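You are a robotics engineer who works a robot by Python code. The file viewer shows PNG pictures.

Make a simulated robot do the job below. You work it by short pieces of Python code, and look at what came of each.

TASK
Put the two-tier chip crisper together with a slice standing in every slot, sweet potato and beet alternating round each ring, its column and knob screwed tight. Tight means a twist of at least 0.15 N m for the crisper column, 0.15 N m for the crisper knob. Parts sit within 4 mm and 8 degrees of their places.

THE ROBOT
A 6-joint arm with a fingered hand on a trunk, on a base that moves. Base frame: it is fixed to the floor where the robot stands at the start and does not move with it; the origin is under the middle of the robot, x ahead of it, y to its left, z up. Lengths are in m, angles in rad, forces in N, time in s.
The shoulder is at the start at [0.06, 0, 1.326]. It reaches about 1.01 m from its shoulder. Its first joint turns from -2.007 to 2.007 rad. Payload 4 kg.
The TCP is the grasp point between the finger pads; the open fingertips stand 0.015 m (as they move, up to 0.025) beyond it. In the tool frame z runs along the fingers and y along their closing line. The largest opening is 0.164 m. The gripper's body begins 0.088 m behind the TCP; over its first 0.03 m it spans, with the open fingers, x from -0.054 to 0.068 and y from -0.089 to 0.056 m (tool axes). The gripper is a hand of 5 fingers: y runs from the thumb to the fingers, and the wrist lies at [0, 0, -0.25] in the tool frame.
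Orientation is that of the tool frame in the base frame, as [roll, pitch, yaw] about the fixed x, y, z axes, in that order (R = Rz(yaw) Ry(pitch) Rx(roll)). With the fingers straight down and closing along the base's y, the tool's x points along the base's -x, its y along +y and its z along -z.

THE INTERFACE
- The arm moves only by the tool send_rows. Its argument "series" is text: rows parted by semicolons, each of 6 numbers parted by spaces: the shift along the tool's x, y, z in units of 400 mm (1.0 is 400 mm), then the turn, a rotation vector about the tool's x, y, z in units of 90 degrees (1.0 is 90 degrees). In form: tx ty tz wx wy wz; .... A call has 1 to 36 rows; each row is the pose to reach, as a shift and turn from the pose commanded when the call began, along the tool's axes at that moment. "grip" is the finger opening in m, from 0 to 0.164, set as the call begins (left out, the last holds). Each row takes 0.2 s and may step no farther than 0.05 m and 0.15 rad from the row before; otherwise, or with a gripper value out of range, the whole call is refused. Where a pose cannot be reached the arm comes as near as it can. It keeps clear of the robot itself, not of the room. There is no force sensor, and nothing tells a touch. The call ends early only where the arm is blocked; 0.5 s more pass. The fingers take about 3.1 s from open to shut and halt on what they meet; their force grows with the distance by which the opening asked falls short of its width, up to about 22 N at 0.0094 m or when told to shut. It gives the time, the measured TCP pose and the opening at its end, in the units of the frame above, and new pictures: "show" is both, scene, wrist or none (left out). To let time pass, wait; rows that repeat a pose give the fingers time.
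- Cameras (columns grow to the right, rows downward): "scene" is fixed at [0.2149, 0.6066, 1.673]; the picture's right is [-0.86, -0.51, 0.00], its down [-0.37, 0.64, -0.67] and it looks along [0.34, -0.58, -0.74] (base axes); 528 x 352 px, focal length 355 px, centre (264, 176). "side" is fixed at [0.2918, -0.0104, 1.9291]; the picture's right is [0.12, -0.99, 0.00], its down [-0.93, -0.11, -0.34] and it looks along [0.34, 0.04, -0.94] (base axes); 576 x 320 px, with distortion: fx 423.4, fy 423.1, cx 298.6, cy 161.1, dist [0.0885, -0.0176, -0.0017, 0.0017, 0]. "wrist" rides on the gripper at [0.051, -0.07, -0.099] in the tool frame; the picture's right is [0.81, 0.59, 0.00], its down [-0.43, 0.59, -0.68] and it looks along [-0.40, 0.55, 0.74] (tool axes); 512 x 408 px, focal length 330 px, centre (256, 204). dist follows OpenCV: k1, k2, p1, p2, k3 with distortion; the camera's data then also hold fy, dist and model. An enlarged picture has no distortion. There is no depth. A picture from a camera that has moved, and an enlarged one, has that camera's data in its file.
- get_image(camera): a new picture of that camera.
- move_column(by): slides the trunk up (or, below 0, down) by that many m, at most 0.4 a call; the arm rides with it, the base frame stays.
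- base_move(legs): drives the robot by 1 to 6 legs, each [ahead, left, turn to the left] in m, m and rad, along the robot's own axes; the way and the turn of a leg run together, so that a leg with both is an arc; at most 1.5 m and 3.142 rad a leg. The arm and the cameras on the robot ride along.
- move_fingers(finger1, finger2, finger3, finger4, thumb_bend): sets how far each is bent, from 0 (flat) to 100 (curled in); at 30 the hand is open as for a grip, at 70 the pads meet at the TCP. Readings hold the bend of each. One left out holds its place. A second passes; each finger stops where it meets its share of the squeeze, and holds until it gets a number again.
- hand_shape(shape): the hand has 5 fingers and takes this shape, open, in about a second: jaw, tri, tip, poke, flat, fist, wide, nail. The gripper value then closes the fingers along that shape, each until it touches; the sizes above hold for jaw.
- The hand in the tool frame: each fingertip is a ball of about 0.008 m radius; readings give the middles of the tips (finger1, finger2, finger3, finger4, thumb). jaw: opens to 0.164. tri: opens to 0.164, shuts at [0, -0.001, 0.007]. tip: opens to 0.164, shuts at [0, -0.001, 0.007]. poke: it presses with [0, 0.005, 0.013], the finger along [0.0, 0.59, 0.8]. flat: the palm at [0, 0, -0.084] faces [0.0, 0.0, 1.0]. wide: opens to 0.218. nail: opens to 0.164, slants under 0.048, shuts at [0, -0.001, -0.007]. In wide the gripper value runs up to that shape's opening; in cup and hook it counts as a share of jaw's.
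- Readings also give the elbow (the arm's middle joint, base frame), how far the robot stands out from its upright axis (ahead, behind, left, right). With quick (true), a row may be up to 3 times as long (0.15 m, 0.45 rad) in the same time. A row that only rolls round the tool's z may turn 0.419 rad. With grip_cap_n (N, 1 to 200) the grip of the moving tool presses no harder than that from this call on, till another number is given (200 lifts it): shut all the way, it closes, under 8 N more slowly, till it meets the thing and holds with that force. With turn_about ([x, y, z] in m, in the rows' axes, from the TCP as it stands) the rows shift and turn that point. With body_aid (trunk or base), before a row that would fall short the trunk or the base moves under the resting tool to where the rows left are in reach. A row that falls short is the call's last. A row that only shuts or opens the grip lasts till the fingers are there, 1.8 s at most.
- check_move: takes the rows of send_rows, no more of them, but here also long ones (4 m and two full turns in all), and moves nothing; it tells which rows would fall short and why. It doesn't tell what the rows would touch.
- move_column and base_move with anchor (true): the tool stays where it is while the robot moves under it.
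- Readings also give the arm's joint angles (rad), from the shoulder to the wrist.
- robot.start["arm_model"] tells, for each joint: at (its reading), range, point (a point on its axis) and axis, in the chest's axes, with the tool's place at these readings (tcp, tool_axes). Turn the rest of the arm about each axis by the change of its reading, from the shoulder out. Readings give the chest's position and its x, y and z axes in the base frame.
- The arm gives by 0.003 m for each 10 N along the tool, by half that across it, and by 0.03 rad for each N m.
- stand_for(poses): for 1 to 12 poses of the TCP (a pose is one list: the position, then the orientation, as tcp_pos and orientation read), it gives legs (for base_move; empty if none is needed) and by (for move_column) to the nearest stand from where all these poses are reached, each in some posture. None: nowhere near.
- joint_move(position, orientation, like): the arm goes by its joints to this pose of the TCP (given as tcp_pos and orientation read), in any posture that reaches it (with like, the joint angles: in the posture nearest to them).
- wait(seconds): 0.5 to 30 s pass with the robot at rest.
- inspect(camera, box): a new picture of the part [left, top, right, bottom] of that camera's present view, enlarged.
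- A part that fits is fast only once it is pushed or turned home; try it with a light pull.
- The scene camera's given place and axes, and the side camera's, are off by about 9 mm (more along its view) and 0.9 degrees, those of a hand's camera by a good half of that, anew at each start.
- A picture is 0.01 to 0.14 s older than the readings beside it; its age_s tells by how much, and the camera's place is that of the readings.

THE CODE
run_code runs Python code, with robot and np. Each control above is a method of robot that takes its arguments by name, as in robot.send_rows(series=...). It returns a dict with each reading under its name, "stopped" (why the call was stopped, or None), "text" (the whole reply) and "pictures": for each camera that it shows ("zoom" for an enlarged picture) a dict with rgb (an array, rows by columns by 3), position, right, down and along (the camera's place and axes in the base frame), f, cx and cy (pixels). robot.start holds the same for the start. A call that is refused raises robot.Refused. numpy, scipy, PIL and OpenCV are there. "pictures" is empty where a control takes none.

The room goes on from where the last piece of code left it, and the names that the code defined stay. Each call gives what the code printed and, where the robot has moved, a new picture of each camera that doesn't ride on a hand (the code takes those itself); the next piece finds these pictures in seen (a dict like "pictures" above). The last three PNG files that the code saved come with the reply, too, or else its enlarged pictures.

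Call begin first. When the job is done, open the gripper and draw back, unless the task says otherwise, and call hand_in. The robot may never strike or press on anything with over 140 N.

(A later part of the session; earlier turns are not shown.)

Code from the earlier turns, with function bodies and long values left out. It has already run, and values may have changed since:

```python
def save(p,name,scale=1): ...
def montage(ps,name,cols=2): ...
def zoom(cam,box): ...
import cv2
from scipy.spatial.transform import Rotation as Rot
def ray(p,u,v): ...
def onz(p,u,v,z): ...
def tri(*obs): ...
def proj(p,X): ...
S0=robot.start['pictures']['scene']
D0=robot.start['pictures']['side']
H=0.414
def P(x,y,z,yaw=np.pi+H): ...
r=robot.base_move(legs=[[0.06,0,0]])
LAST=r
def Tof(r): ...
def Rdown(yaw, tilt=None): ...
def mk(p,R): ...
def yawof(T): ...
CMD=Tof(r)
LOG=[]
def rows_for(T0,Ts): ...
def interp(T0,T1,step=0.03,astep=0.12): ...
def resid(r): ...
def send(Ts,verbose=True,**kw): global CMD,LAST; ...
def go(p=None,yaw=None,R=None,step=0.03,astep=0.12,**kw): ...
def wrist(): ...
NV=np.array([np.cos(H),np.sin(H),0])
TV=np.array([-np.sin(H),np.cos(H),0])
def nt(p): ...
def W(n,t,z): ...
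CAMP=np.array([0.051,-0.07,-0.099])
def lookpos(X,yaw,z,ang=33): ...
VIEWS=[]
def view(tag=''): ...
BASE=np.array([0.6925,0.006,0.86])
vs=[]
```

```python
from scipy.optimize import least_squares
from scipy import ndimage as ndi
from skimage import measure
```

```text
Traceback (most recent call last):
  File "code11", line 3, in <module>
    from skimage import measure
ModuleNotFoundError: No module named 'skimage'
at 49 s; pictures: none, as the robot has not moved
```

```python
def cam_nom(p):
    M=p['M'];Rc=np.stack([p['right'],p['down'],p['along']],1)
    return M[:3,:3].T@(p['position']-M[:3,3]),M[:3,:3].T@Rc
for p in vs[:3]: print(cam_nom(p)[0], cam_nom(p)[1].ravel())
CP0=np.mean([cam_nom(p)[0] for p in vs],0);CR0=Rot.from_matrix([cam_nom(p)[1] for p in vs]).mean().as_matrix()
def sil_blue(p):
    im=p['rgb'].astype(float);d=im[...,2]-im[...,0]
    m=(d>-5).astype(np.uint8)
    c=proj(p,BASE+[0.04,0,0])[0]
    lab,n=ndi.label(ndi.binary_opening(m,iterations=1))
    c0=proj(p,BASE)[0]
    best=None
    for dx in [(0.05,0,0),(-0.05,0,0),(0,0.05,0),(0,-0.05,0)]:
        c=proj(p,BASE+dx)[0];l=lab[int(c[1]),int(c[0])]
        if l: best=l;break
    mm=ndi.binary_fill_holes(lab==best).astype(np.uint8)
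    cs,_=cv2.findContours(mm,cv2.RETR_EXTERNAL,cv2.CHAIN_APPROX_NONE);cc=max(cs,key=len)
    (ex,ey),(ea,eb),an=cv2.fitEllipse(cc);an=np.radians(an)
    chrom=d/(im.sum(2)+30)
    pts=[]
    for th in np.linspace(0,2*np.pi,90,endpoint=False):
        v=np.array([ea/2*np.cos(th),eb/2*np.sin(th)]);v=np.array([v[0]*np.cos(an)-v[1]*np.sin(an),v[0]*np.sin(an)+v[1]*np.cos(an)])
        L=np.linalg.norm(v);u=v/L;s=np.arange(-4,4.01,0.1);q=np.array([ex,ey])+np.outer(L+s,u)
        pr=ndi.map_coordinates(d,[q[:,1],q[:,0]],order=1)
        a_,b_=pr[:20].mean(),pr[-15:].mean()
        if a_<10 or b_>-30: continue
        g=-np.gradient(ndi.gaussian_filter1d(pr,5));k=np.argmax(g);lo,hi=max(0,k-12),k+13;wv=np.clip(g[lo:hi],0,None)**2
        pts.append(np.array([ex,ey])+u*(L+(s[lo:hi]*wv).sum()/wv.sum())+0.5)
    return np.array(pts)
SIL=[sil_blue(p) for p in vs]
print([len(s) for s in SIL])
def campose(T,he):
    Rc=T[:3,:3]@CR0@Rot.from_rotvec(he[3:6]).as_matrix();pc=T[:3,3]+T[:3,:3]@(CP0+he[:3]);return pc,Rc
def pert(T,d):
    return mk(T[:3,3]+d[:3],Rot.from_rotvec(d[3:]).as_matrix()@T[:3,:3])
def circ_res(pc,Rc,uv,c,R,f=330.5,cx=256,cy=204):
    d=np.c_[(uv[:,0]-cx)/f,(uv[:,1]-cy)/f,np.ones(len(uv))]@Rc.T
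    s=(c[2]-pc[2])/d[:,2];X=pc+d*s[:,None]
    return (np.linalg.norm(X[:,:2]-c[:2],axis=1)-R)/s*f
def resf(x,use='M'):
    he=x[:6];cx,cy,z0,z1,R0,R1=x[6:12];out=[]
    for i,(p,s) in enumerate(zip(vs,SIL)):
        d=x[12+6*i:18+6*i];T=pert(p['M'],d);pc,Rc=campose(T,he)
        e=np.minimum(circ_res(pc,Rc,s,np.array([cx,cy,z0]),R0),circ_res(pc,Rc,s,np.array([cx,cy,z1]),R1))
        out+=[e/0.5,d[:3]/0.0009,d[3:]/0.002]
    out+=[he[:3]/0.004,he[3:]/0.007,[(R0-R1)/0.001]]
    return np.concatenate(out)
x0=np.r_[np.zeros(6),0.69,0.006,0.85,0.865,0.1,0.1,np.zeros(6*len(vs))]
so=least_squares(resf,x0,loss='soft_l1',x_scale=1e-3)
print(so.x[:12],np.sqrt(np.mean(so.fun**2)))
print(np.sqrt(np.diag(np.linalg.inv(so.jac.T@so.jac)))[:12])
for i,p in enumerate(vs):
    T=pert(p['M'],so.x[12+6*i:18+6*i]);print(np.round(so.x[12+6*i:18+6*i]*1e3,1),np.round((T[:3,3]-p['CMD'][:3,3])*1e3,1),np.round(Rot.from_matrix(T[:3,:3]@p['CMD'][:3,:3].T).as_rotvec()*1e3,1))
```

```text
[ 0.0504 -0.0682 -0.0972] [ 0.8087 -0.4319 -0.3994  0.5883  0.5954  0.5472  0.0015 -0.6776  0.7355]
[ 0.0497 -0.0693 -0.0981] [ 0.8083 -0.4357 -0.396   0.5888  0.5947  0.5472 -0.003  -0.6755  0.7373]
[ 0.0509 -0.067  -0.099 ] [ 0.809  -0.4334 -0.3973  0.5879  0.5954  0.5476 -0.0007 -0.6765  0.7365]
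[79, 90, 90, 90, 70, 58, 63, 90, 90, 84, 63]
[ 0.0019 -0.0065 -0.     -0.0085  0.0094  0.0035  0.6999  0.0001  0.8192  0.8541  0.0912  0.1061] 1.0896169670914955
[0.0014 0.0014 0.004  0.0011 0.0046 0.005  0.0004 0.0004 0.0053 0.0045 0.0014 0.0007]
[-0.3  0.1 -0.5  0.4 -0.2  0.1] [ 0.  -0.4  1.7] [-1.3  2.3 -1.2]
[-0.4  0.3  0.3  2.3  0.1  0.2] [-0.6  0.5  1.6] [ 2.1 -1.9 -1.4]
[0.9 0.  0.5 0.6 4.4 0.1] [-0.4  0.3  2.2] [ 1.3  5.4 -1.1]
[-1.8 -0.3 -1.3 -1.2 -1.2 -0.4] [-0.2 -0.3  1.5] [-4.4  1.6 -0.1]
[-0.1  1.3  0.2 -1.3 -0.  -0.1] [-0.3  0.7  1.6] [-2.3  0.6 -1.5]
[ 0.6 -0.  -0.   0.8  0.   0.1] [-0.8  0.1  0.4] [-0.9  2.8 -3.8]
[-0.5 -0.3 -0.3  0.1  0.3 -0. ] [ 0.3 -0.   1.4] [-2.3  1.2 -2. ]
[ 1.  -2.1  0.2  0.   2.2  0.3] [-1.  -0.8  2.2] [ 0.1  0.3 -5.9]
[-0.4  0.3 -0.   0.8  1.9  0.2] [ 1.3 -0.2  1.1] [ 8.5 -0.6  0.7]
[ 0.  -0.6  0.8  0.7  0.6 -0. ] [ 0.1 -1.5  0.6] [-3.3 -0.2 -2.6]
[ 0.6  0.7 -0.2  0.7 -0.4 -0.3] [-0.9 -0.4 -0.1] [ 1.7 -2.   1.5]
at 49 s; pictures: none, as the robot has not moved
```

```python
print(CP0,CR0)
for k in range(3):
    r=robot.wait(seconds=0.5);p=wrist();p['M']=Tof(r);print(r['tcp_pos'],r['orientation'],r['joint angles'],p['position'],cam_nom(p)[0])
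z=[zoom('wrist',[205,100,305,180]),zoom('wrist',[135,70,235,150]),zoom('wrist',[205,0,305,80]),zoom('wrist',[205,160,305,240])]
montage(z,'a.png')
print({k:v for k,v in z[0].items() if k!='rgb'})
```

```text
[ 0.0507 -0.0694 -0.0986] [[ 0.8087 -0.433  -0.3981]
 [ 0.5882  0.595   0.5478]
 [-0.0003 -0.6771  0.7359]]
[0.7622, -0.0465, 1.0301] [-3.138, 0.003, -1.57] [0.096, 0.733, 0.0, 1.695, 0.002, 0.709, -2.822] [ 0.8333 -0.0961  1.13  ] [ 0.0494 -0.0714 -0.0998]
[0.7622, -0.0465, 1.0302] [-3.138, 0.003, -1.57] [0.096, 0.733, 0.0, 1.695, 0.002, 0.709, -2.82] [ 0.8332 -0.096   1.1301] [ 0.0493 -0.0713 -0.0998]
[0.7622, -0.0465, 1.0302] [-3.138, 0.003, -1.57] [0.096, 0.733, 0.0, 1.695, 0.002, 0.709, -2.82] [ 0.8332 -0.096   1.1301] [ 0.0493 -0.0713 -0.0998]
{'position': array([ 0.8332, -0.096 ,  1.1301]), 'right': array([-0.5886, -0.8084, -0.0017]), 'down': array([-0.5955,  0.4321,  0.6773]), 'along': array([-0.5469,  0.3996, -0.7357]), 'f': 1685.5, 'cx': 261.1, 'cy': 530.4, 'age_s': 0.029}
at 51 s; pictures: scene, side, a.png
```

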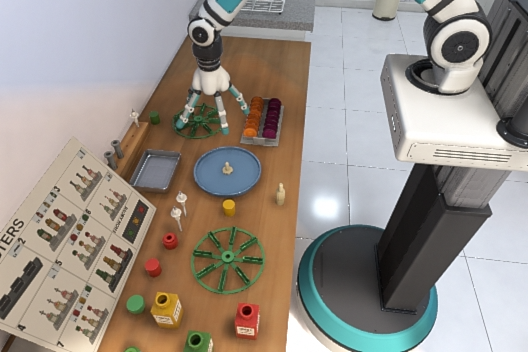

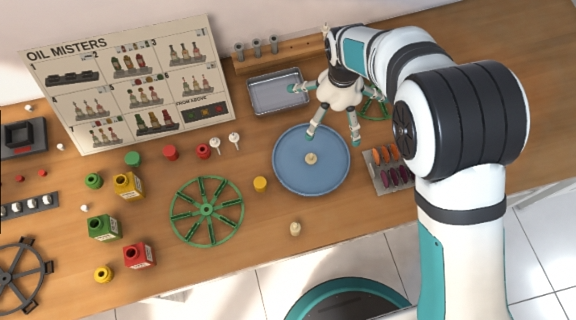

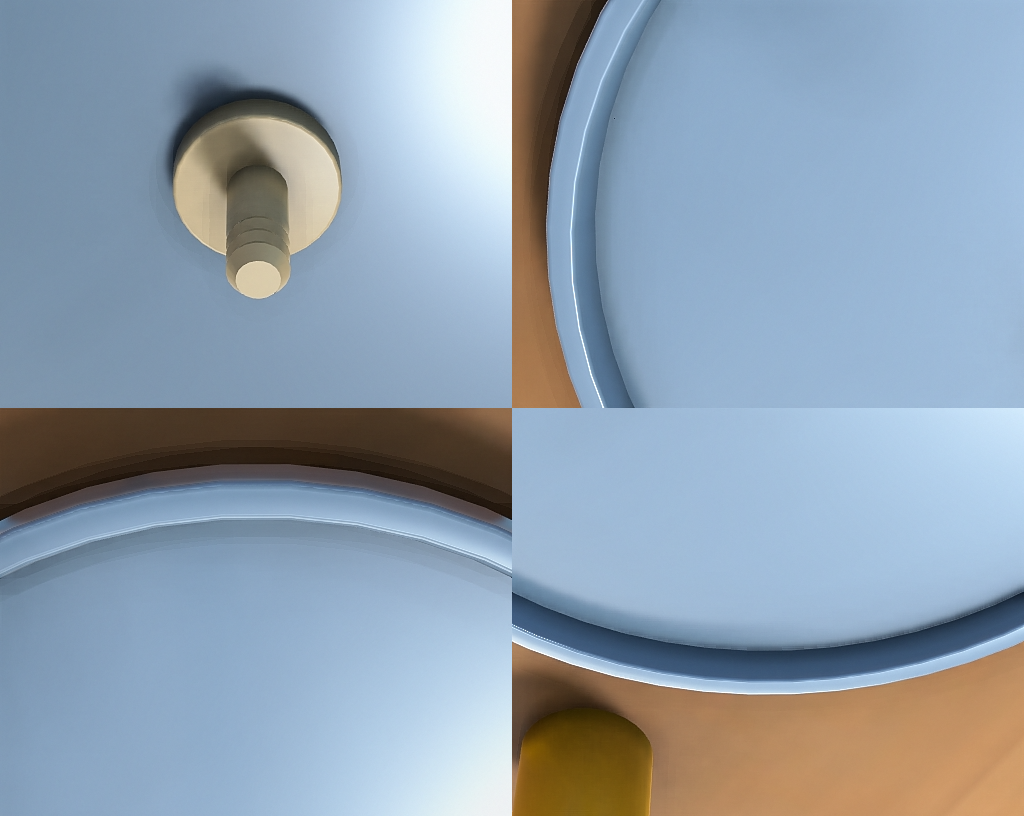

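```python
CP0=np.array([0.051,-0.0697,-0.099])
def pose_from_pic(p):
    Rc=np.stack([p['right'],p['down'],p['along']],1);U,_,Vt=np.linalg.svd(Rc);Rc=U@Vt
    R=Rc@CR0.T;return mk(p['position']-R@CP0,R)
def avgT(Ts,w=None):
    w=np.ones(len(Ts)) if w is None else np.array(w,float);w=w/w.sum()
    return mk(sum(wi*T[:3,3] for wi,T in zip(w,Ts)),Rot.from_matrix([T[:3,:3] for T in Ts]).mean(w).as_matrix())
for p in vs:
    p['P']=pose_from_pic(p)
    print(np.round((p['P'][:3,3]-p['CMD'][:3,3])*1e3,1),np.round((p['M'][:3,3]-p['CMD'][:3,3])*1e3,1),np.round(Rot.from_matrix(p['P'][:3,:3]@p['CMD'][:3,:3].T).as_rotvec()*1e3,1),np.round(Rot.from_matrix(p['M'][:3,:3]@p['CMD'][:3,:3].T).as_rotvec()*1e3,1))
def resf(x):
    he=x[:6];cx,cy,z1,R1=x[6:10];out=[]
    for i,(p,s) in enumerate(zip(vs,SIL)):
        d=x[10+6*i:16+6*i];T=pert(avgT([p['M'],p['P']]),d);pc,Rc=campose(T,he)
        e=circ_res(pc,Rc,s,np.array([cx,cy,z1]),R1)
        out+=[e/0.7,d[:3]/0.0007,d[3:]/0.0015]
    out+=[he[:3]/0.004,he[3:]/0.007]
    return np.concatenate(out)
x0=np.r_[np.zeros(6),0.69,0.006,0.865,0.1,np.zeros(6*len(vs))]
so=least_squares(resf,x0,loss='soft_l1',x_scale=1e-3)
print(so.x[:10],np.sqrt(np.mean(so.fun**2)))
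print(np.sqrt(np.diag(np.linalg.inv(so.jac.T@so.jac)))[:10])
for i,p in enumerate(vs):
    T=pert(avgT([p['M'],p['P']]),so.x[10+6*i:16+6*i]);print(np.round(so.x[10+6*i:16+6*i]*1e3,1),np.round((T[:3,3]-p['CMD'][:3,3])*1e3,1),np.round(Rot.from_matrix(T[:3,:3]@p['CMD'][:3,:3].T).as_rotvec()*1e3,1))
```

```text
[0.4 1.2 0.4] [ 0.3 -0.5  2.2] [-1.6  0.6 -1.4] [-1.8  2.5 -1.3]
[0.8 0.2 0.3] [-0.2  0.3  1.3] [ 0.8  1.2 -2.4] [-0.1 -2.1 -1.5]
[1.2 1.4 1.6] [-1.3  0.3  1.7] [ 1.2  1.8 -0.8] [ 0.7  1.  -1.1]
[ 0.5 -2.7  2.1] [ 1.6 -0.1  2.8] [-4.4  2.4  0.2] [-3.2  2.9  0.3]
[0.4 0.1 0.7] [-0.2 -0.6  1.4] [-1.6 -0.4 -1.5] [-1.   0.7 -1.3]
[ 0.1 -0.8  0. ] [-1.4  0.1  0.4] [ 0.2  2.  -2.9] [-1.7  2.8 -3.9]
[0.3 0.6 0.9] [0.9 0.3 1.7] [-2.4  1.2 -1.9] [-2.4  0.9 -1.9]
[-1.2  1.5  1.8] [-2.   1.4  2. ] [-0.1 -1.  -4.4] [ 0.1 -1.9 -6.2]
[ 1.2 -0.9  0.7] [ 1.6 -0.5  1.1] [ 6.8 -2.3 -0.3] [ 7.7 -2.6  0.5]
[-0.4 -1.2  0.2] [ 0.1 -1.  -0.2] [-2.  -0.3 -2.9] [-4.  -0.8 -2.5]
[-0.   0.6  1. ] [-1.5 -1.   0.1] [ 1.  -0.3  1.1] [ 1.  -1.6  1.8]
[ 0.002  -0.0066  0.     -0.0069  0.0089  0.004   0.7003  0.0001  0.8528  0.1065] 0.9189681753142293
[0.0014 0.0013 0.004  0.0013 0.0048 0.0052 0.0003 0.0003 0.0044 0.0006]
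[-0.2 -0.4  0.   0.3 -0.   0. ] [ 0.2 -0.   1.3] [-1.4  1.6 -1.3]
[-0.2  0.5  0.6  1.8 -0.7  0.2] [0.1 0.7 1.4] [ 2.1 -1.2 -1.8]
[ 0.1 -0.5 -0.2 -0.   2.2 -0.2] [0.  0.3 1.5] [ 0.9  3.5 -1.1]
[-0.7  0.7 -1.1 -0.1 -0.5 -0. ] [ 0.3 -0.7  1.4] [-3.9  2.2  0.2]
[-0.2  0.7  0.3 -0.9  0.1 -0.2] [-0.1  0.4  1.3] [-2.2  0.2 -1.6]
[-0.1  0.2 -0.1  0.3  0.3 -0.1] [-0.7 -0.1  0.1] [-0.5  2.7 -3.5]
[-0.2 -0.5  0.1 -0.4  0.3  0.1] [ 0.4 -0.   1.4] [-2.9  1.3 -1.9]
[ 3.  -6.1  0.5  5.2  4.8  0.4] [ 1.4 -4.7  2.4] [ 5.1  3.4 -4.9]
[ 0.2  0.7 -0.1  1.   0.2  0.2] [1.6 0.  0.9] [ 8.3 -2.2  0.3]
[ 0.4 -0.5  0.4  0.4 -0.1 -0.3] [ 0.2 -1.5  0.4] [-2.6 -0.6 -3. ]
[ 0.1  0.2 -1.1  0.2 -0.3 -0.1] [-0.7 -0.1 -0.5] [ 1.2 -1.2  1.4]
at 51 s; pictures: none, as the robot has not moved
```

```python
def tiltview(X,yaw,tilt,D,v=170):
    R=Rdown(yaw);right=R@CR0[:,0]
    R=Rot.from_rotvec(right*tilt).as_matrix()@R
    Rc=R@CR0;d=Rc@np.array([0,(v-204)/330.5,1]);d/=np.linalg.norm(d)
    return mk(X-d*D-R@CP0,R)
def snap(tag=''):
    global LAST
    LAST=robot.wait(seconds=0.5);p=view(tag);p['P']=pose_from_pic(p);p['T']=avgT([p['M'],p['P']]);return p
def zsnap(p,X,half=50):
    u,v=proj(fix(p),X)[0];hw=half;hh=half*408/512
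    u=np.clip(u,hw,512-hw);v=np.clip(v,hh,408-hh)
    z=zoom('wrist',[round(u-hw),round(v-hh),round(u+hw),round(v+hh)])
    for k in ('M','P','T','CMD','tag'): z[k]=p[k]
    return z
HE=so.x[:6].copy()
def fix(p,T=None):
    pc,Rc=campose(p['T'] if T is None else T,HE);q=dict(p);q.update(position=pc,right=Rc[:,0],down=Rc[:,1],along=Rc[:,2]);return q
for p in vs: p['T']=avgT([p['M'],p['P']])
BASE=np.array([0.7003,0.0001,0.855])
for yd,tl in [(150,0.5),(60,0.5)]:
    T=tiltview(BASE,np.radians(yd),tl,0.33);print(T[:3,3],T[:3,2],(T[:3,:3]@CR0)[:,2])
    T=tiltview(BASE,np.radians(yd),-tl,0.33);print(T[:3,3],T[:3,2],(T[:3,:3]@CR0)[:,2])
```

```text
[ 0.708  -0.0164  1.0534] [ 0.1948 -0.4381 -0.8776] [-0.0984  0.2205 -0.9704]
[ 0.7724 -0.1613  0.9469] [-0.1948  0.4381 -0.8776] [-0.3849  0.8653 -0.3211]
[ 0.6838 -0.0076  1.0534] [-0.4381 -0.1948 -0.8776] [ 0.2205  0.0984 -0.9704]
[ 0.5389 -0.072   0.9469] [ 0.4381  0.1948 -0.8776] [ 0.8653  0.3849 -0.3211]
at 51 s; pictures: none, as the robot has not moved
```

```python
vs2=[];zs2=[]
for yd,tl,D in [(150,0.5,0.33),(60,0.5,0.33),(60,-0.3,0.42),(60,0.15,0.27),(-30,0.5,0.33),(-30,0.0,0.30),(-110,0.4,0.33)]:
    T=tiltview(BASE,np.radians(yd),tl,D);go(T[:3,3],R=T[:3,:3]);p=snap('base');vs2.append(p);zs2.append(zsnap(p,BASE+[0,0,0.012],45))
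montage(vs2,'a.png',3);montage(zs2,'b.png',3)
```

```text
at [ 0.7079 -0.0154  1.0544] yaw 153.6 res mm [-0.1  1.   1. ] mrad [-4.2 -2.5  1.3] gap 0.1635 q [-0.22, 0.693, 0.0, 1.798, -0.654, 0.885, -1.497]
at [ 0.6844 -0.0087  1.0558] yaw 63.6 res mm [ 0.6 -1.1  2.4] mrad [-4.7  0.9 -3.1] gap 0.1635 q [-0.021, 0.878, 0.0, 1.438, 0.009, 1.326, -0.609]
STOP None [0.0347 0.0159 0.004 ] [-0.0595  0.128   0.0018] time_s: 58.5
tcp_pos: [0.527, -0.0769, 1.0372]
orientation: [3.014, 0.095, 2.614]
finger_gap: 0.1635
shape: tri
bend: [0.0, 30.0, 30.0, 0.0, 30.0]
fingertips: [[0.1129, -0.0367, -0.0113], [0.0529, 0.0735, 0.0076], [-0.0525, 0.0727, 0.0059], [-0.1114, -0.0366, -0.0089], [0.0, -0.0899, 0.007]]
joint angles: [-0.047, 0.26, 0.0, 2.562, -0.052, 0.161, -0.532]
elbow: [0.3448, -0.1696, 1.6567]
out of reach, approached as far as the arm can: row 7 (row 7: joint 3 at its end (1 is at the shoulder); short by 0.012 m and 0.052 rad)
joints allow a turn about the tool's z of: [3.491, -2.443]
trunk travel left (down, up): [-0.854, 0.136]
robot x, y, heading: [0.1764, -0.2453, 0.415]
stands out: [0.492, 0.333, 0.308, 0.308]
chest position: [0.1754, -0.2478, 1.3259]
chest axes: [[0.9145, 0.4045, -0.001], [-0.4045, 0.9145, -0.001], [0.0005, 0.0013, 1.0]]
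Traceback (most recent call last):
  File "code16", line 3, in <module>
    T=tiltview(BASE,np.radians(yd),tl,D);go(T[:3,3],R=T[:3,:3]);p=snap('base');vs2.append(p);zs2.append(zsnap(p,BASE+[0,0,0.012],45))
                                         ~~^^^^^^^^^^^^^^^^^^^^
  File "code8", line 48, in go
    return send(interp(CMD,T,step,astep),**kw)
  File "code8", line 40, in send
    print('STOP',r['stopped'],dp,dr,r['text']);raise RuntimeError('stopped')
                                               ^^^^^^^^^^^^^^^^^^^^^^^^^^^^^
RuntimeError: stopped
at 58 s; pictures: scene, side, 091_zoom.png, 095_zoom.png
```

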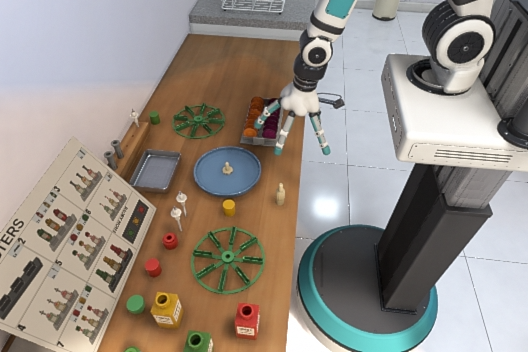

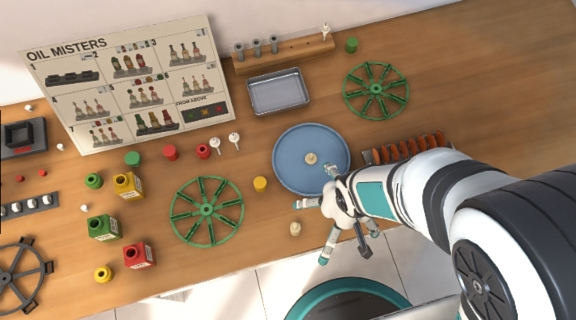

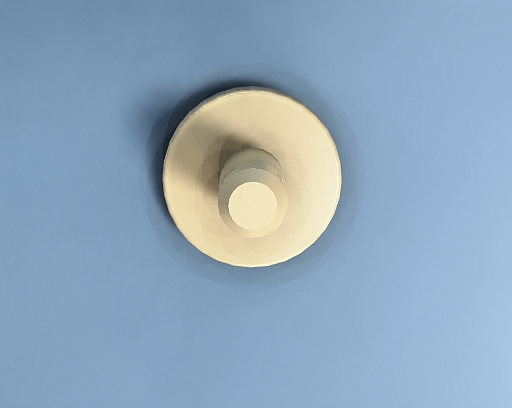

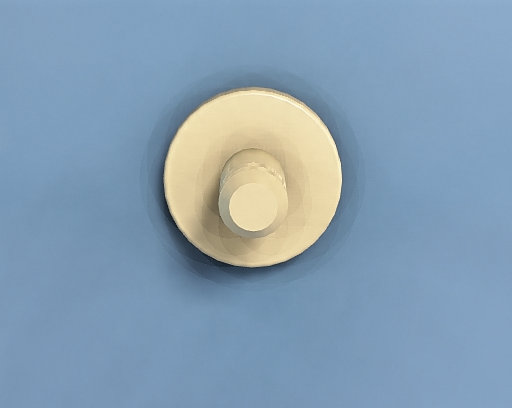

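```python
r=robot.wait(seconds=0.5);CMD=Tof(r)
print(robot.check_move(series='0 0 -0.05 0 0 0'))
T=tiltview(BASE,np.radians(60),0.15,0.27)
print(robot.check_move(series=rows_for(CMD,interp(CMD,T))))
T2=tiltview(BASE,np.radians(60),-0.3,0.42)
print(robot.check_move(series=rows_for(CMD,interp(CMD,T2))))
```

```text
{'stopped': None, 'text': 'would fall short: row 1 (row 1: joint 3 at its end (1 is at the shoulder); short by 0.011 m and 0.0 rad; the last pose is in reach with the trunk moved by 0.05 m; with body_aid the robot looks for a place from which the rows are in reach)\nfingertips at the last pose, as now bent (base frame): [[0.408, -0.053, 1.054], [0.516, 0.012, 1.055], [0.607, -0.042, 1.066], [0.6, -0.167, 1.072], [0.481, -0.155, 1.04]]', 'would fall short': 'row 1 (row 1: joint 3 at its end (1 is at the shoulder); short by 0.011 m and 0.0 rad; the last pose is in reach with the trunk moved by 0.05 m; with body_aid the robot looks for a place from which the rows are in reach)', 'fingertips at the last pose, as now bent (base frame)': [[0.408, -0.053, 1.054], [0.516, 0.012, 1.055], [0.607, -0.042, 1.066], [0.6, -0.167, 1.072], [0.481, -0.155, 1.04]], 'pictures': {}}
{'stopped': None, 'text': 'every row is in reach\nfingertips at the last pose, as now bent (base frame): [[0.535, 0.003, 1.008], [0.638, 0.066, 0.972], [0.729, 0.012, 0.963], [0.727, -0.111, 0.986], [0.603, -0.101, 0.987]]', 'every row is in reach': '', 'fingertips at the last pose, as now bent (base frame)': [[0.535, 0.003, 1.008], [0.638, 0.066, 0.972], [0.729, 0.012, 0.963], [0.727, -0.111, 0.986], [0.603, -0.101, 0.987]], 'pictures': {}}
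{'stopped': None, 'text': 'would fall short: row 1, 2 (row 1: joint 3 at its end (1 is at the shoulder); short by 0.019 m and 0.07 rad; no clear posture reaches the last pose from here; it does with the base -0.071 m ahead and 0.071 to the left; it does with the tool turned by [-0.436, 0.262, -0.087] rad about the base axes; with body_aid the robot looks for a place from which the rows are in reach)\nfingertips at the last pose, as now bent (base frame): [[0.377, -0.067, 1.017], [0.484, -0.003, 1.036], [0.573, -0.057, 1.055], [0.566, -0.182, 1.053], [0.452, -0.168, 1.006]]', 'would fall short': 'row 1, 2 (row 1: joint 3 at its end (1 is at the shoulder); short by 0.019 m and 0.07 rad; no clear posture reaches the last pose from here; it does with the base -0.071 m ahead and 0.071 to the left; it does with the tool turned by [-0.436, 0.262, -0.087] rad about the base axes; with body_aid the robot looks for a place from which the rows are in reach)', 'fingertips at the last pose, as now bent (base frame)': [[0.377, -0.067, 1.017], [0.484, -0.003, 1.036], [0.573, -0.057, 1.055], [0.566, -0.182, 1.053], [0.452, -0.168, 1.006]], 'pictures': {}}
at 59 s; pictures: scene, side
```

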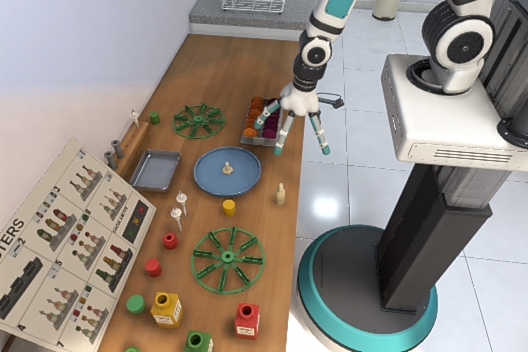

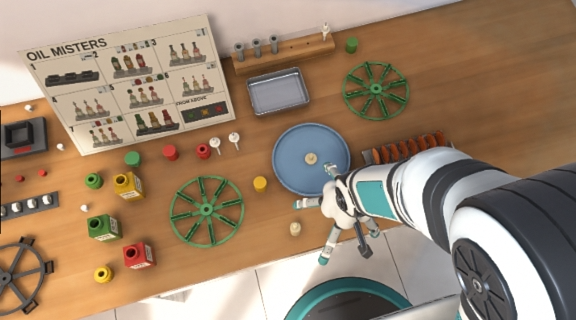

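```python
def send(Ts,verbose=True,check=True,**kw):
    global CMD,LAST
    i=0
    while i<len(Ts):
        ch=[]
        for T in Ts[i:i+36]:
            if ch and np.linalg.norm(Rot.from_matrix(CMD[:3,:3].T@T[:3,:3]).as_rotvec())>2.8: break
            ch.append(T)
        s=rows_for(CMD,ch)
        if check:
            c=robot.check_move(series=s)
            if 'every row is in reach' not in c['text']: raise RuntimeError('unreachable: '+c['text'])
        r=robot.send_rows(series=s,**kw);LAST=r
        CMD=ch[-1].copy();i+=len(ch)
        dp,dr=resid(r);LOG.append((CMD.copy(),Tof(r)))
        if r['stopped'] or np.linalg.norm(dp)>0.012 or 'out of reach' in r['text']:
            print('STOP',r['stopped'],dp,dr,r['text']);raise RuntimeError('stopped')
    if verbose: print('at',np.array(r['tcp_pos']),'yaw %.1f'%np.degrees(yawof(CMD)),'res mm',np.round(dp*1e3,1),'mrad',np.round(dr*1e3,1),'gap',r['finger_gap'],'q',r['joint angles'])
    return r
LOG=[]
for yd,tl,D in [(60,0.15,0.28),(-30,0.5,0.33),(-30,0.0,0.30),(-30,-0.3,0.42),(-110,0.4,0.33)]:
    T=tiltview(BASE,np.radians(yd),tl,D)
    try: go(T[:3,3],R=T[:3,:3])
    except RuntimeError as e:
        print(e)
        if 'unreach' in str(e): continue
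        raise
    p=snap('base');vs2.append(p);zs2.append(zsnap(p,BASE+[0,0,0.012],45))
montage(vs2,'a.png',3);montage(zs2,'b.png',3)
```

```text
at [ 0.6439 -0.0266  0.9893] yaw 60.3 res mm [-0.3 -1.4 -1.8] mrad [0.2 2.2 0.4] gap 0.1635 q [-0.024, 0.705, 0.0, 1.913, 0.009, 0.675, -0.616]
at [0.6933 0.0143 1.0538] yaw -26.4 res mm [ 0.7 -2.3  0.4] mrad [ 2.5  3.6 -4.3] gap 0.1635 q [0.173, 0.684, 0.0, 1.815, 0.682, 0.86, 0.26]
at [0.6632 0.0868 0.9966] yaw -30.0 res mm [1.  1.7 0.2] mrad [ 0.6 -1.  -3.2] gap 0.1635 q [-0.202, 0.745, 0.0, 1.791, 0.002, 0.602, 1.143]
at [0.6082 0.209  1.0345] yaw -28.8 res mm [0.8 0.9 1.3] mrad [ 1.6  3.2 -6.1] gap 0.1635 q [-0.543, 0.85, 0.0, 1.492, -0.304, 0.979, 1.682]
at [0.7316 0.0215 1.0506] yaw -107.7 res mm [ 0.1 -0.1 -0. ] mrad [ 0.8  4.1 -0.7] gap 0.1635 q [-0.007, 0.546, 0.0, 2.047, 0.414, 0.171, 1.95]
at 72 s; pictures: scene, side, a.png, b.png
```

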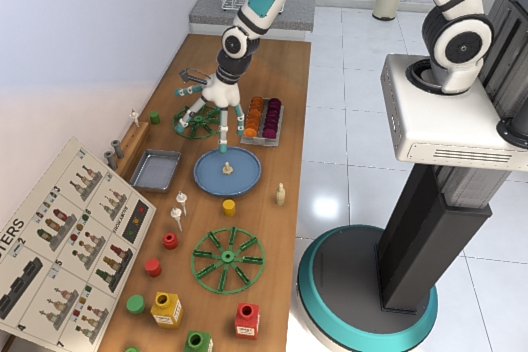

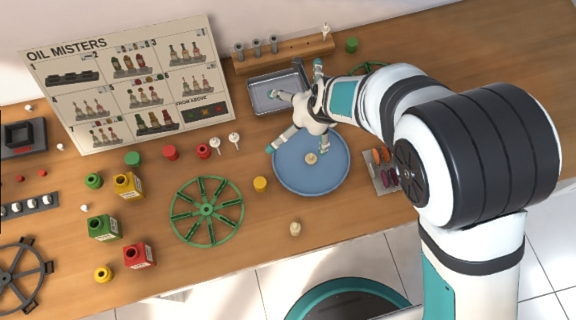

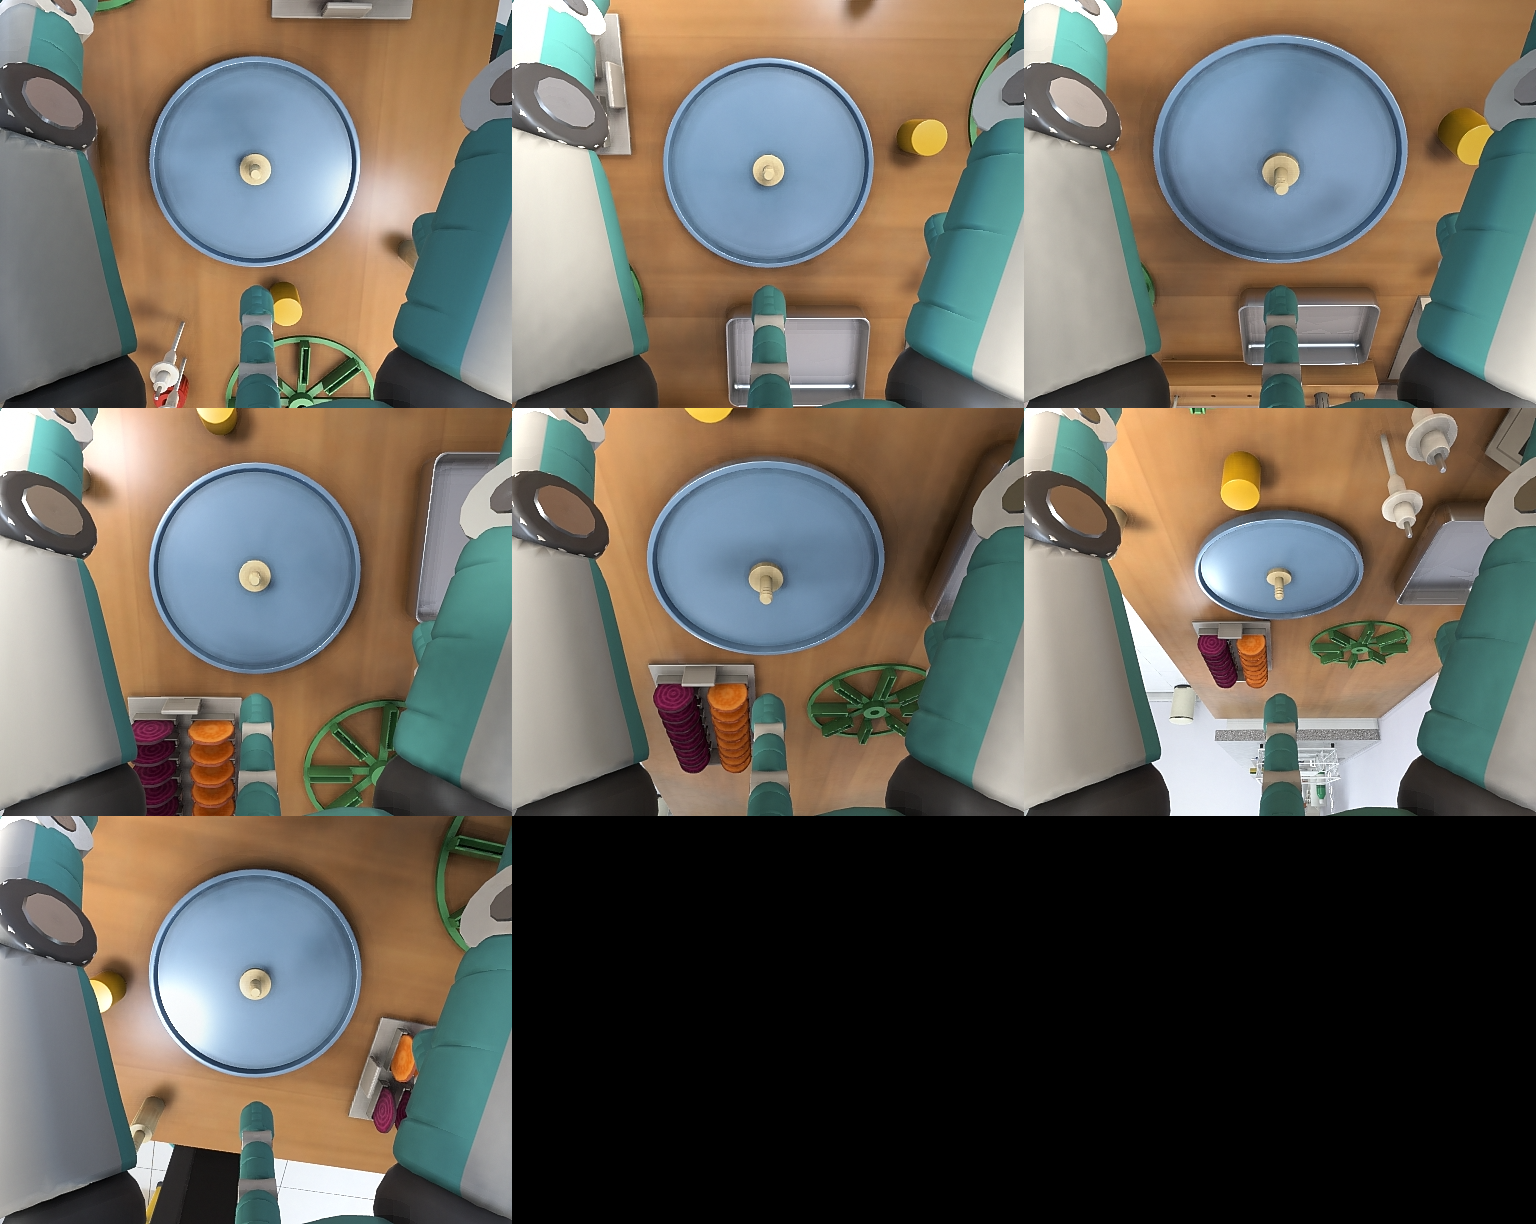

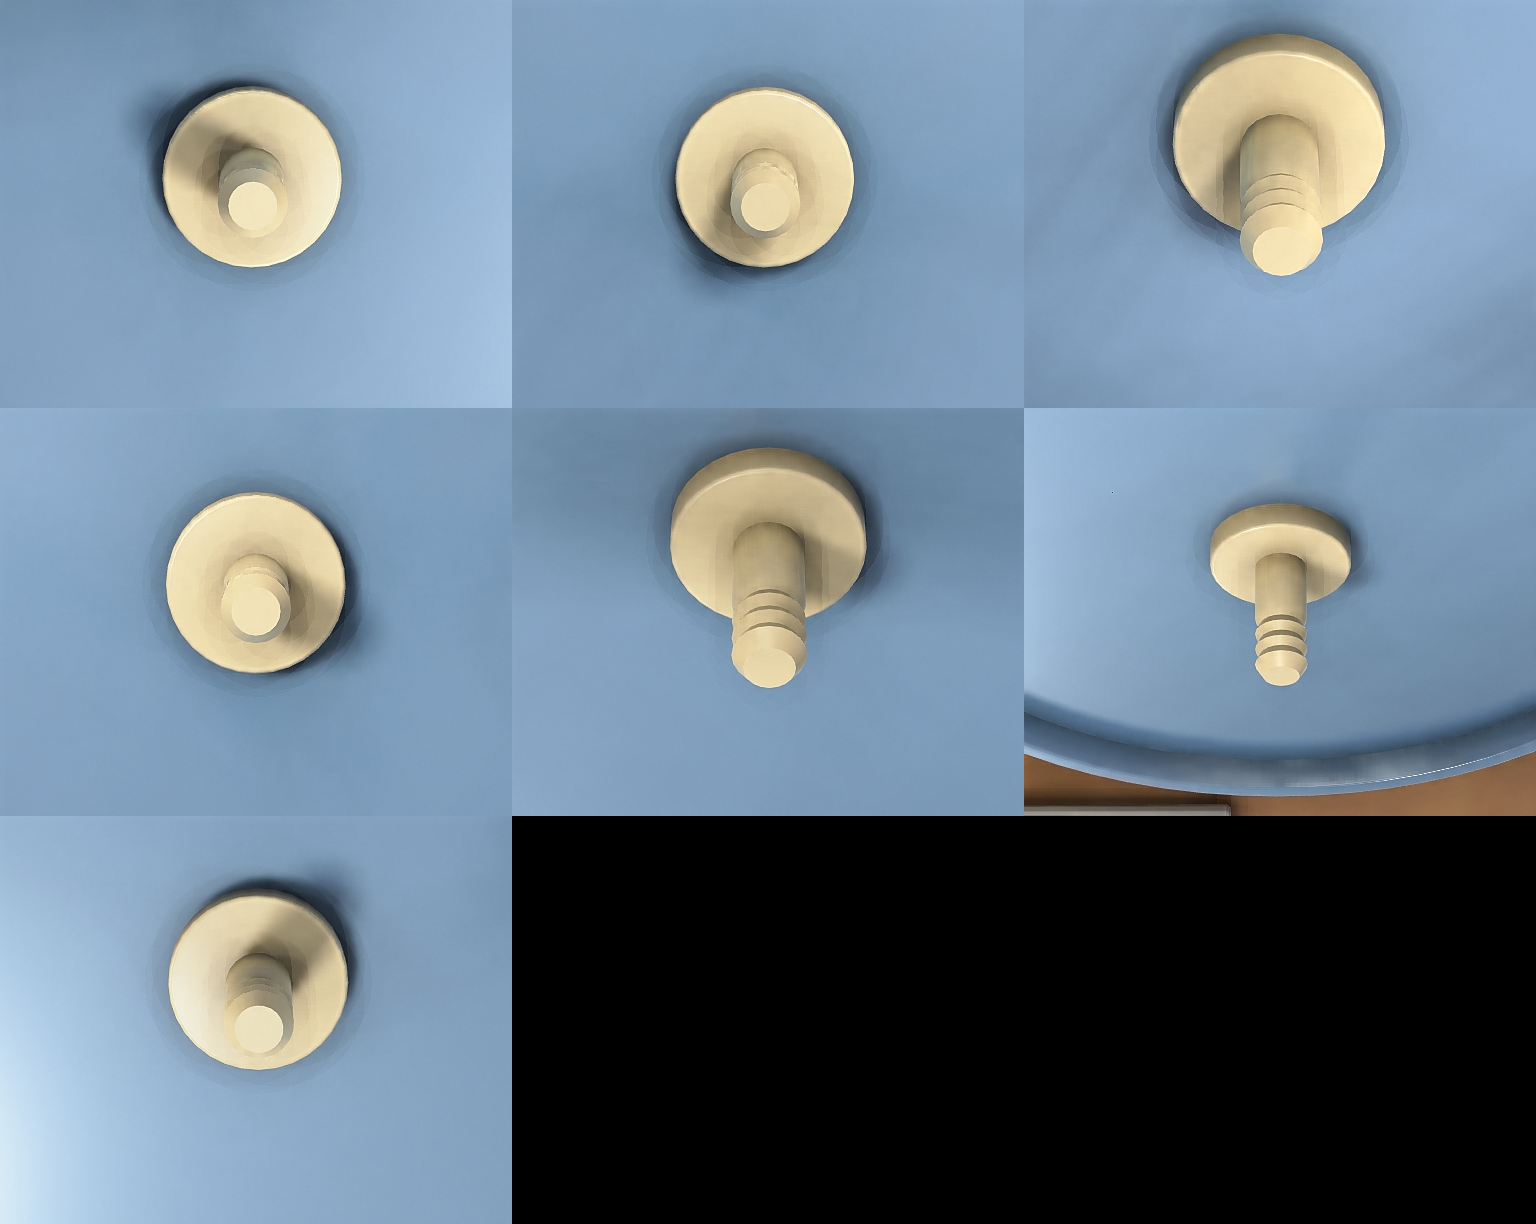

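```python
ALL=vs+vs2
def sil2(p):
    s=sil_blue(fix(p));q=fix(p);X=np.array([onz(q,u,v,0.853) for u,v in s]);nrm=X[:,:2]-BASE[:2];nrm/=np.linalg.norm(nrm,axis=1)[:,None]
    k=((q['position'][:2]-X[:,:2])*nrm).sum(1)<0.004
    return s[k]
SIL=[sil2(p) for p in ALL];print([len(s) for s in SIL])
OBS=[]
def addz(name,i,z,u,v): OBS.append((name,i,(u-z['cx'])/z['f'],(v-z['cy'])/z['f'],1.5/z['f']+0.0002))
for k,(u,v) in enumerate([(252.5,206),(252.5,207),(257,251),(255.5,203),(257.5,258),(257,267),(259,213)]): addz('stud',11+k,zs2[k],u+.5,v+.5)
def addf(name,L):
    for i,(u,v) in L.items(): OBS.append((name,i,(u+.5-256)/330.5,(v+.5-204)/330.5,1.0/330))
addf('cap',{0:(347,222),1:(407,149),2:(387,35),4:(130,105),6:(131,124),7:(231,114),8:(378,75),9:(303,242),10:(217,247),11:(288,311),12:(417,137),16:(218,86)})
addf('r2',{2:(181,294),3:(328,292),7:(334,286),8:(118,226),15:(363,304),16:(336,241)})
addf('r1',{9:(335,282),10:(191,296),0:(404,267)})
names=['stud','cap','r2','r1'];X0=np.array([[0.7,0,0.885],[0.62,0.125,0.88],[0.94,-0.16,0.85],[0.525,0.25,0.85]])
def resf(x):
    he=x[:6];cx,cy,z1,R1=x[6:10];Xs=x[10:22].reshape(4,3);out=[];cams=[]
    for i,(p,s) in enumerate(zip(ALL,SIL)):
        d=x[22+6*i:28+6*i];T=pert(p['T'],d);pc,Rc=campose(T,he);cams.append((pc,Rc))
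        e=circ_res(pc,Rc,s,np.array([cx,cy,z1]),R1)
        out+=[e/0.7,d[:3]/0.0006,d[3:]/0.0012]
    for nm,i,a_,b_,sg in OBS:
        pc,Rc=cams[i];v=Rc.T@(Xs[names.index(nm)]-pc);out.append(np.array([v[0]/v[2]-a_,v[1]/v[2]-b_])/sg)
    out+=[he[:3]/0.004,he[3:]/0.007]
    return np.concatenate(out)
x0=np.r_[HE,0.7,0.0,0.853,0.1065,X0.ravel(),np.zeros(6*len(ALL))]
so=least_squares(resf,x0,loss='soft_l1',x_scale=1e-3)
print(so.x[:10],so.x[10:22].reshape(4,3),np.sqrt(np.mean(so.fun**2)))
print(np.sqrt(np.diag(np.linalg.inv(so.jac.T@so.jac)))[:22])
print(np.round(so.fun[-6-2*len(OBS):-6],1))
for i,p in enumerate(ALL):
    T=pert(p['T'],so.x[22+6*i:28+6*i]);print(np.round(so.x[22+6*i:28+6*i]*1e3,1),np.round((T[:3,3]-p['CMD'][:3,3])*1e3,1),np.round(Rot.from_matrix(T[:3,:3]@p['CMD'][:3,:3].T).as_rotvec()*1e3,1))
```

```text
[59, 57, 57, 57, 53, 49, 48, 49, 56, 52, 56, 85, 90, 67, 90, 51, 41, 77]
[ 0.0029 -0.006  -0.0038 -0.0092  0.005   0.0085  0.7005  0.0001  0.8584  0.106 ] [[ 0.7005  0.0001  0.8859]
 [ 0.6092  0.125   0.8714]
 [ 0.9422 -0.1608  0.8512]
 [ 0.5304  0.2459  0.8578]] 0.4702587857662617
[0.0008 0.0009 0.0014 0.0015 0.0024 0.0029 0.0002 0.0002 0.001  0.0004 0.0002 0.0003 0.001  0.0007 0.0007 0.0012 0.0027 0.0022 0.0022 0.0026 0.0045
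 0.0035]
[ 0.2 -0.5  0.6 -0.6  0.1 -0.3  0.6 -0.2 -0.2  0.3  0.4  0.3 -0.  -0.4 -0.2  1.9 -0.2 -0.5  1.9  0.5  0.3  0.4  0.4  0.6 -0.4  0.1 -0.1 -0.3  0.5
  2.1 -0.6  0.2 -1.8 -1.  -1.7 -0.2 -1.8 -2.7  0.3  0.3 -0.2 -0.   0.9 -0.2 -0.2 -0.  -0.2 -0.5 -0.4  0.4 -0.7  0.3 -0.1  0.5  0.2 -0.9]
[ 0.2 -0.1  0.1 -0.1 -0.2 -0. ] [0.5 0.2 1.4] [-1.8  1.4 -1.4]
[ 0.3  0.8  0.8  0.7 -0.5  0.2] [0.6 1.  1.5] [ 1.1 -0.9 -1.7]
[-0.2 -0.3 -0.1 -0.4  0.5 -0.3] [-0.3  0.5  1.5] [ 0.6  1.9 -1.3]
[-0.1  0.3 -1.   0.6  0.2 -0. ] [ 0.9 -1.1  1.4] [-3.2  2.8  0.2]
[ 0.2 -0.1  0.2 -0.1 -0.2  0.1] [ 0.3 -0.3  1.3] [-1.4 -0.  -1.3]
[ 0.   0.2 -0.1  0.3  0.  -0. ] [-0.6 -0.1  0.2] [-0.5  2.4 -3.5]
[ 0.1 -0.3  0.  -0.3 -0.2  0.2] [0.7 0.2 1.3] [-2.7  0.8 -1.7]
[ 0.4 -0.4  0.5 -1.  -0.8  0.4] [-1.3  1.1  2.4] [-1.  -2.2 -4.9]
[ 0.   0.8 -0.1  0.7  0.   0.2] [1.4 0.1 0.8] [ 8.  -2.4  0.3]
[ 0.1  0.   0.1  0.1 -0.1 -0.2] [-0.1 -1.1  0.1] [-2.9 -0.6 -3. ]
[ 0.4  0.2 -0.9  0.2 -0.4 -0.2] [-0.4  0.  -0.3] [ 1.2 -1.4  1.3]
[-0.2 -0.7 -0.2 -0.3  0.1 -0.1] [0.1 1.  0.7] [-3.1 -0.5  0.3]
[-0.1  0.3  0.1  0.2 -0.2  0.1] [ 0.4 -0.7  1.7] [-4.   2.6 -1.5]
[ 0.2 -0.4  0.4 -0.2 -0.4 -0.1] [ 0.3 -1.4 -1.4] [1.2 0.2 0.1]
[-0.2  0.2  0.4  0.   0.2 -0. ] [ 1.6 -2.1  0.6] [ 3.4  2.8 -1. ]
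[-0.1 -0.5  0.3 -0.2  0.1 -0.1] [1.2 1.1 0.6] [ 2.6  0.6 -2.1]
[-0.6  0.6 -0.8  1.6  0.3 -0.1] [0.6 2.3 1.5] [ 2.5  4.  -4.7]
[-0.6 -0.3 -0.3 -0.4  0.4  0. ] [-0.4 -0.5 -0.1] [-1.2  4.3 -0.4]
at 72 s; pictures: none, as the robot has not moved
```

```python
HE=so.x[:6].copy()
BASE=np.array([0.7005,0.0001,0.8584]);STUDZ=0.8859
R2=np.array([0.9422,-0.1608,0.851]);R1=np.array([0.5304,0.2459,0.851])
go([0.75,-0.05,1.05],np.radians(-60))
r2v=[];r2z=[]
for yd,z in [(-20,0.97),(60,0.97),(130,0.97)]:
    y=np.radians(yd);go(lookpos(R2,y,z,33),y);p=snap('r2');r2v.append(p);r2z.append(zsnap(p,R2,60))
montage(r2v+r2z,'a.png',3)
```

```text
at [ 0.7501 -0.0517  1.0511] yaw -60.0 res mm [ 0.1 -1.7  1.1] mrad [ 3.3  5.4 -1.6] gap 0.1635 q [0.099, 0.668, 0.0, 1.749, 0.01, 0.726, 1.358]
at [ 0.9117 -0.1157  0.97  ] yaw -20.0 res mm [ 0.2 -0.5  0. ] mrad [ 4.8  7.4 -5.7] gap 0.1635 q [0.264, 1.169, 0.0, 1.028, 0.007, 0.949, 0.504]
at [ 0.8922 -0.1832  0.9705] yaw 60.0 res mm [ 0.2 -0.1  0.5] mrad [ 1.5  3.8 -1. ] gap 0.1635 q [0.358, 1.084, 0.0, 1.197, 0.003, 0.86, -0.99]
at [ 0.9453 -0.2163  0.9682] yaw 130.0 res mm [-0.7 -0.7 -1.8] mrad [ 2.   1.7 -3.5] gap 0.1635 q [0.408, 1.26, 0.0, 0.857, 0.003, 1.026, -2.26]
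at 84 s; pictures: scene, side, a.png
```

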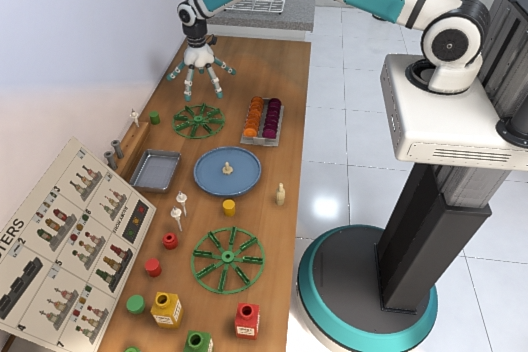

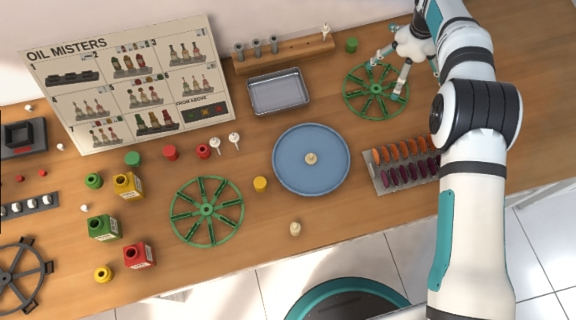

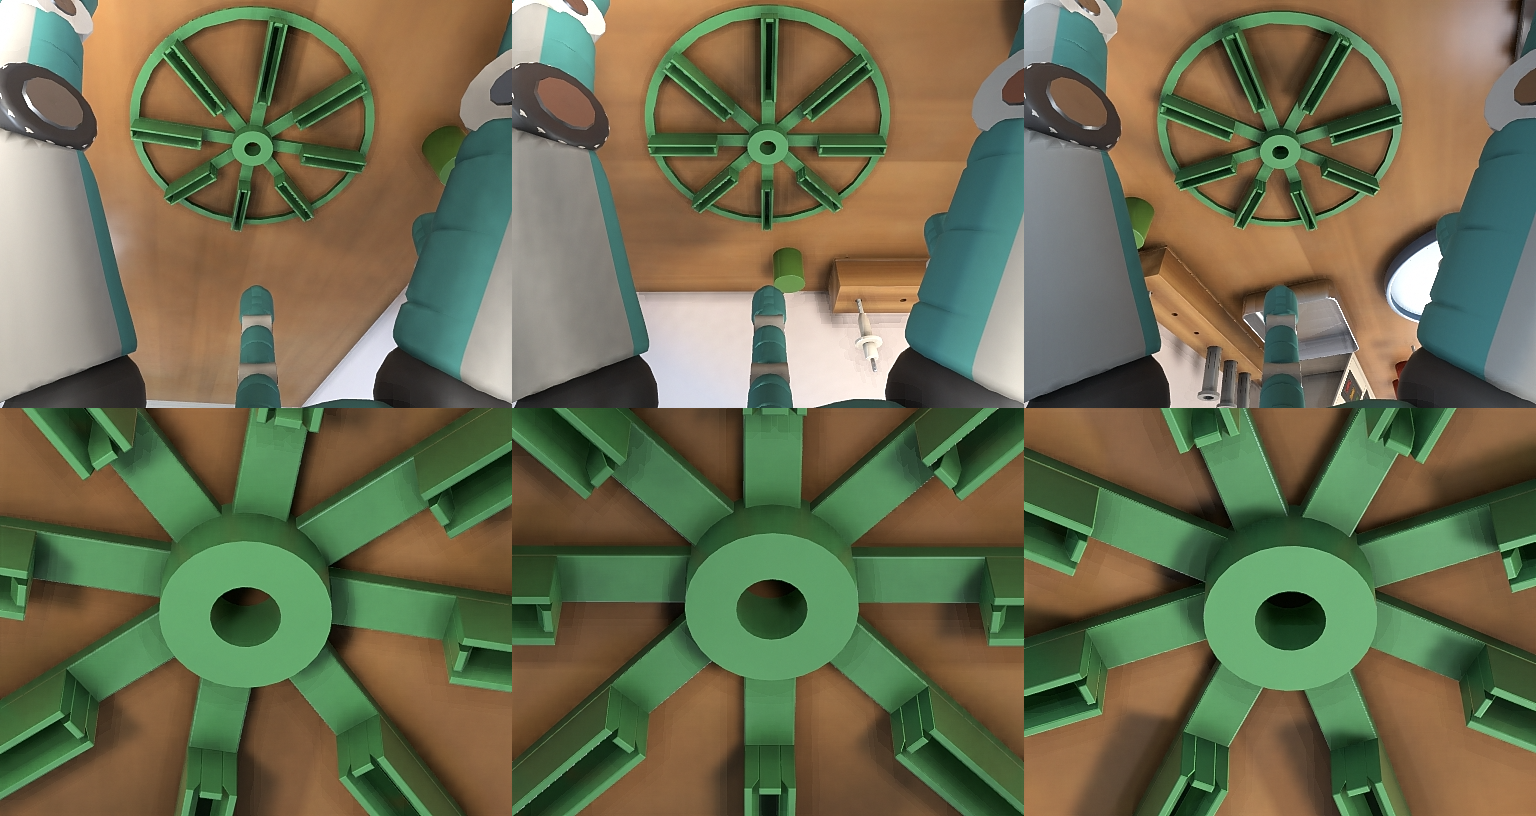

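```python
F=[fix(z) for z in r2z]
hub,e=tri((F[0],245.5,613-408+.5),(F[1],772-512,606-408+.5),(F[2],1290.5-1024,618-408+.5));print(hub,e)
print('hub dia',np.linalg.norm(onz(F[1],685-512,606-408,hub[2])-onz(F[1],858.5-512,606-408,hub[2])),'hole',np.linalg.norm(onz(F[1],736-512,609-408,hub[2])-onz(F[1],807.5-512,609-408,hub[2])))
go(lookpos(R2+np.array([-0.06*np.cos(H),-0.06*np.sin(H),0]),np.radians(60),0.93,30),np.radians(60));p=snap('r2');
c=R2+np.array([-0.062*np.cos(H),-0.062*np.sin(H),0])
zz=[p,zsnap(p,c,80),zsnap(p,c+0.022*NV,42),zsnap(p,c-0.025*NV,42),zsnap(p,R2+0.065*TV,60),zsnap(p,R2+0.065*NV,42)]
montage(zz,'a.png',3)
```

```text
[ 0.9403 -0.161   0.8526] [0.0002284684088522873, 0.00026671802531122457, 0.0004736185180742021]
hub dia 0.03199523767010461 hole 0.013207899328495623
at [ 0.8723 -0.1912  0.9295] yaw 60.0 res mm [-0.2  0.3 -0.5] mrad [ 2.5  3.2 -6. ] gap 0.1635 q [0.368, 1.112, 0.0, 1.269, 0.005, 0.761, -0.997]
at 87 s; pictures: scene, side, a.png
```

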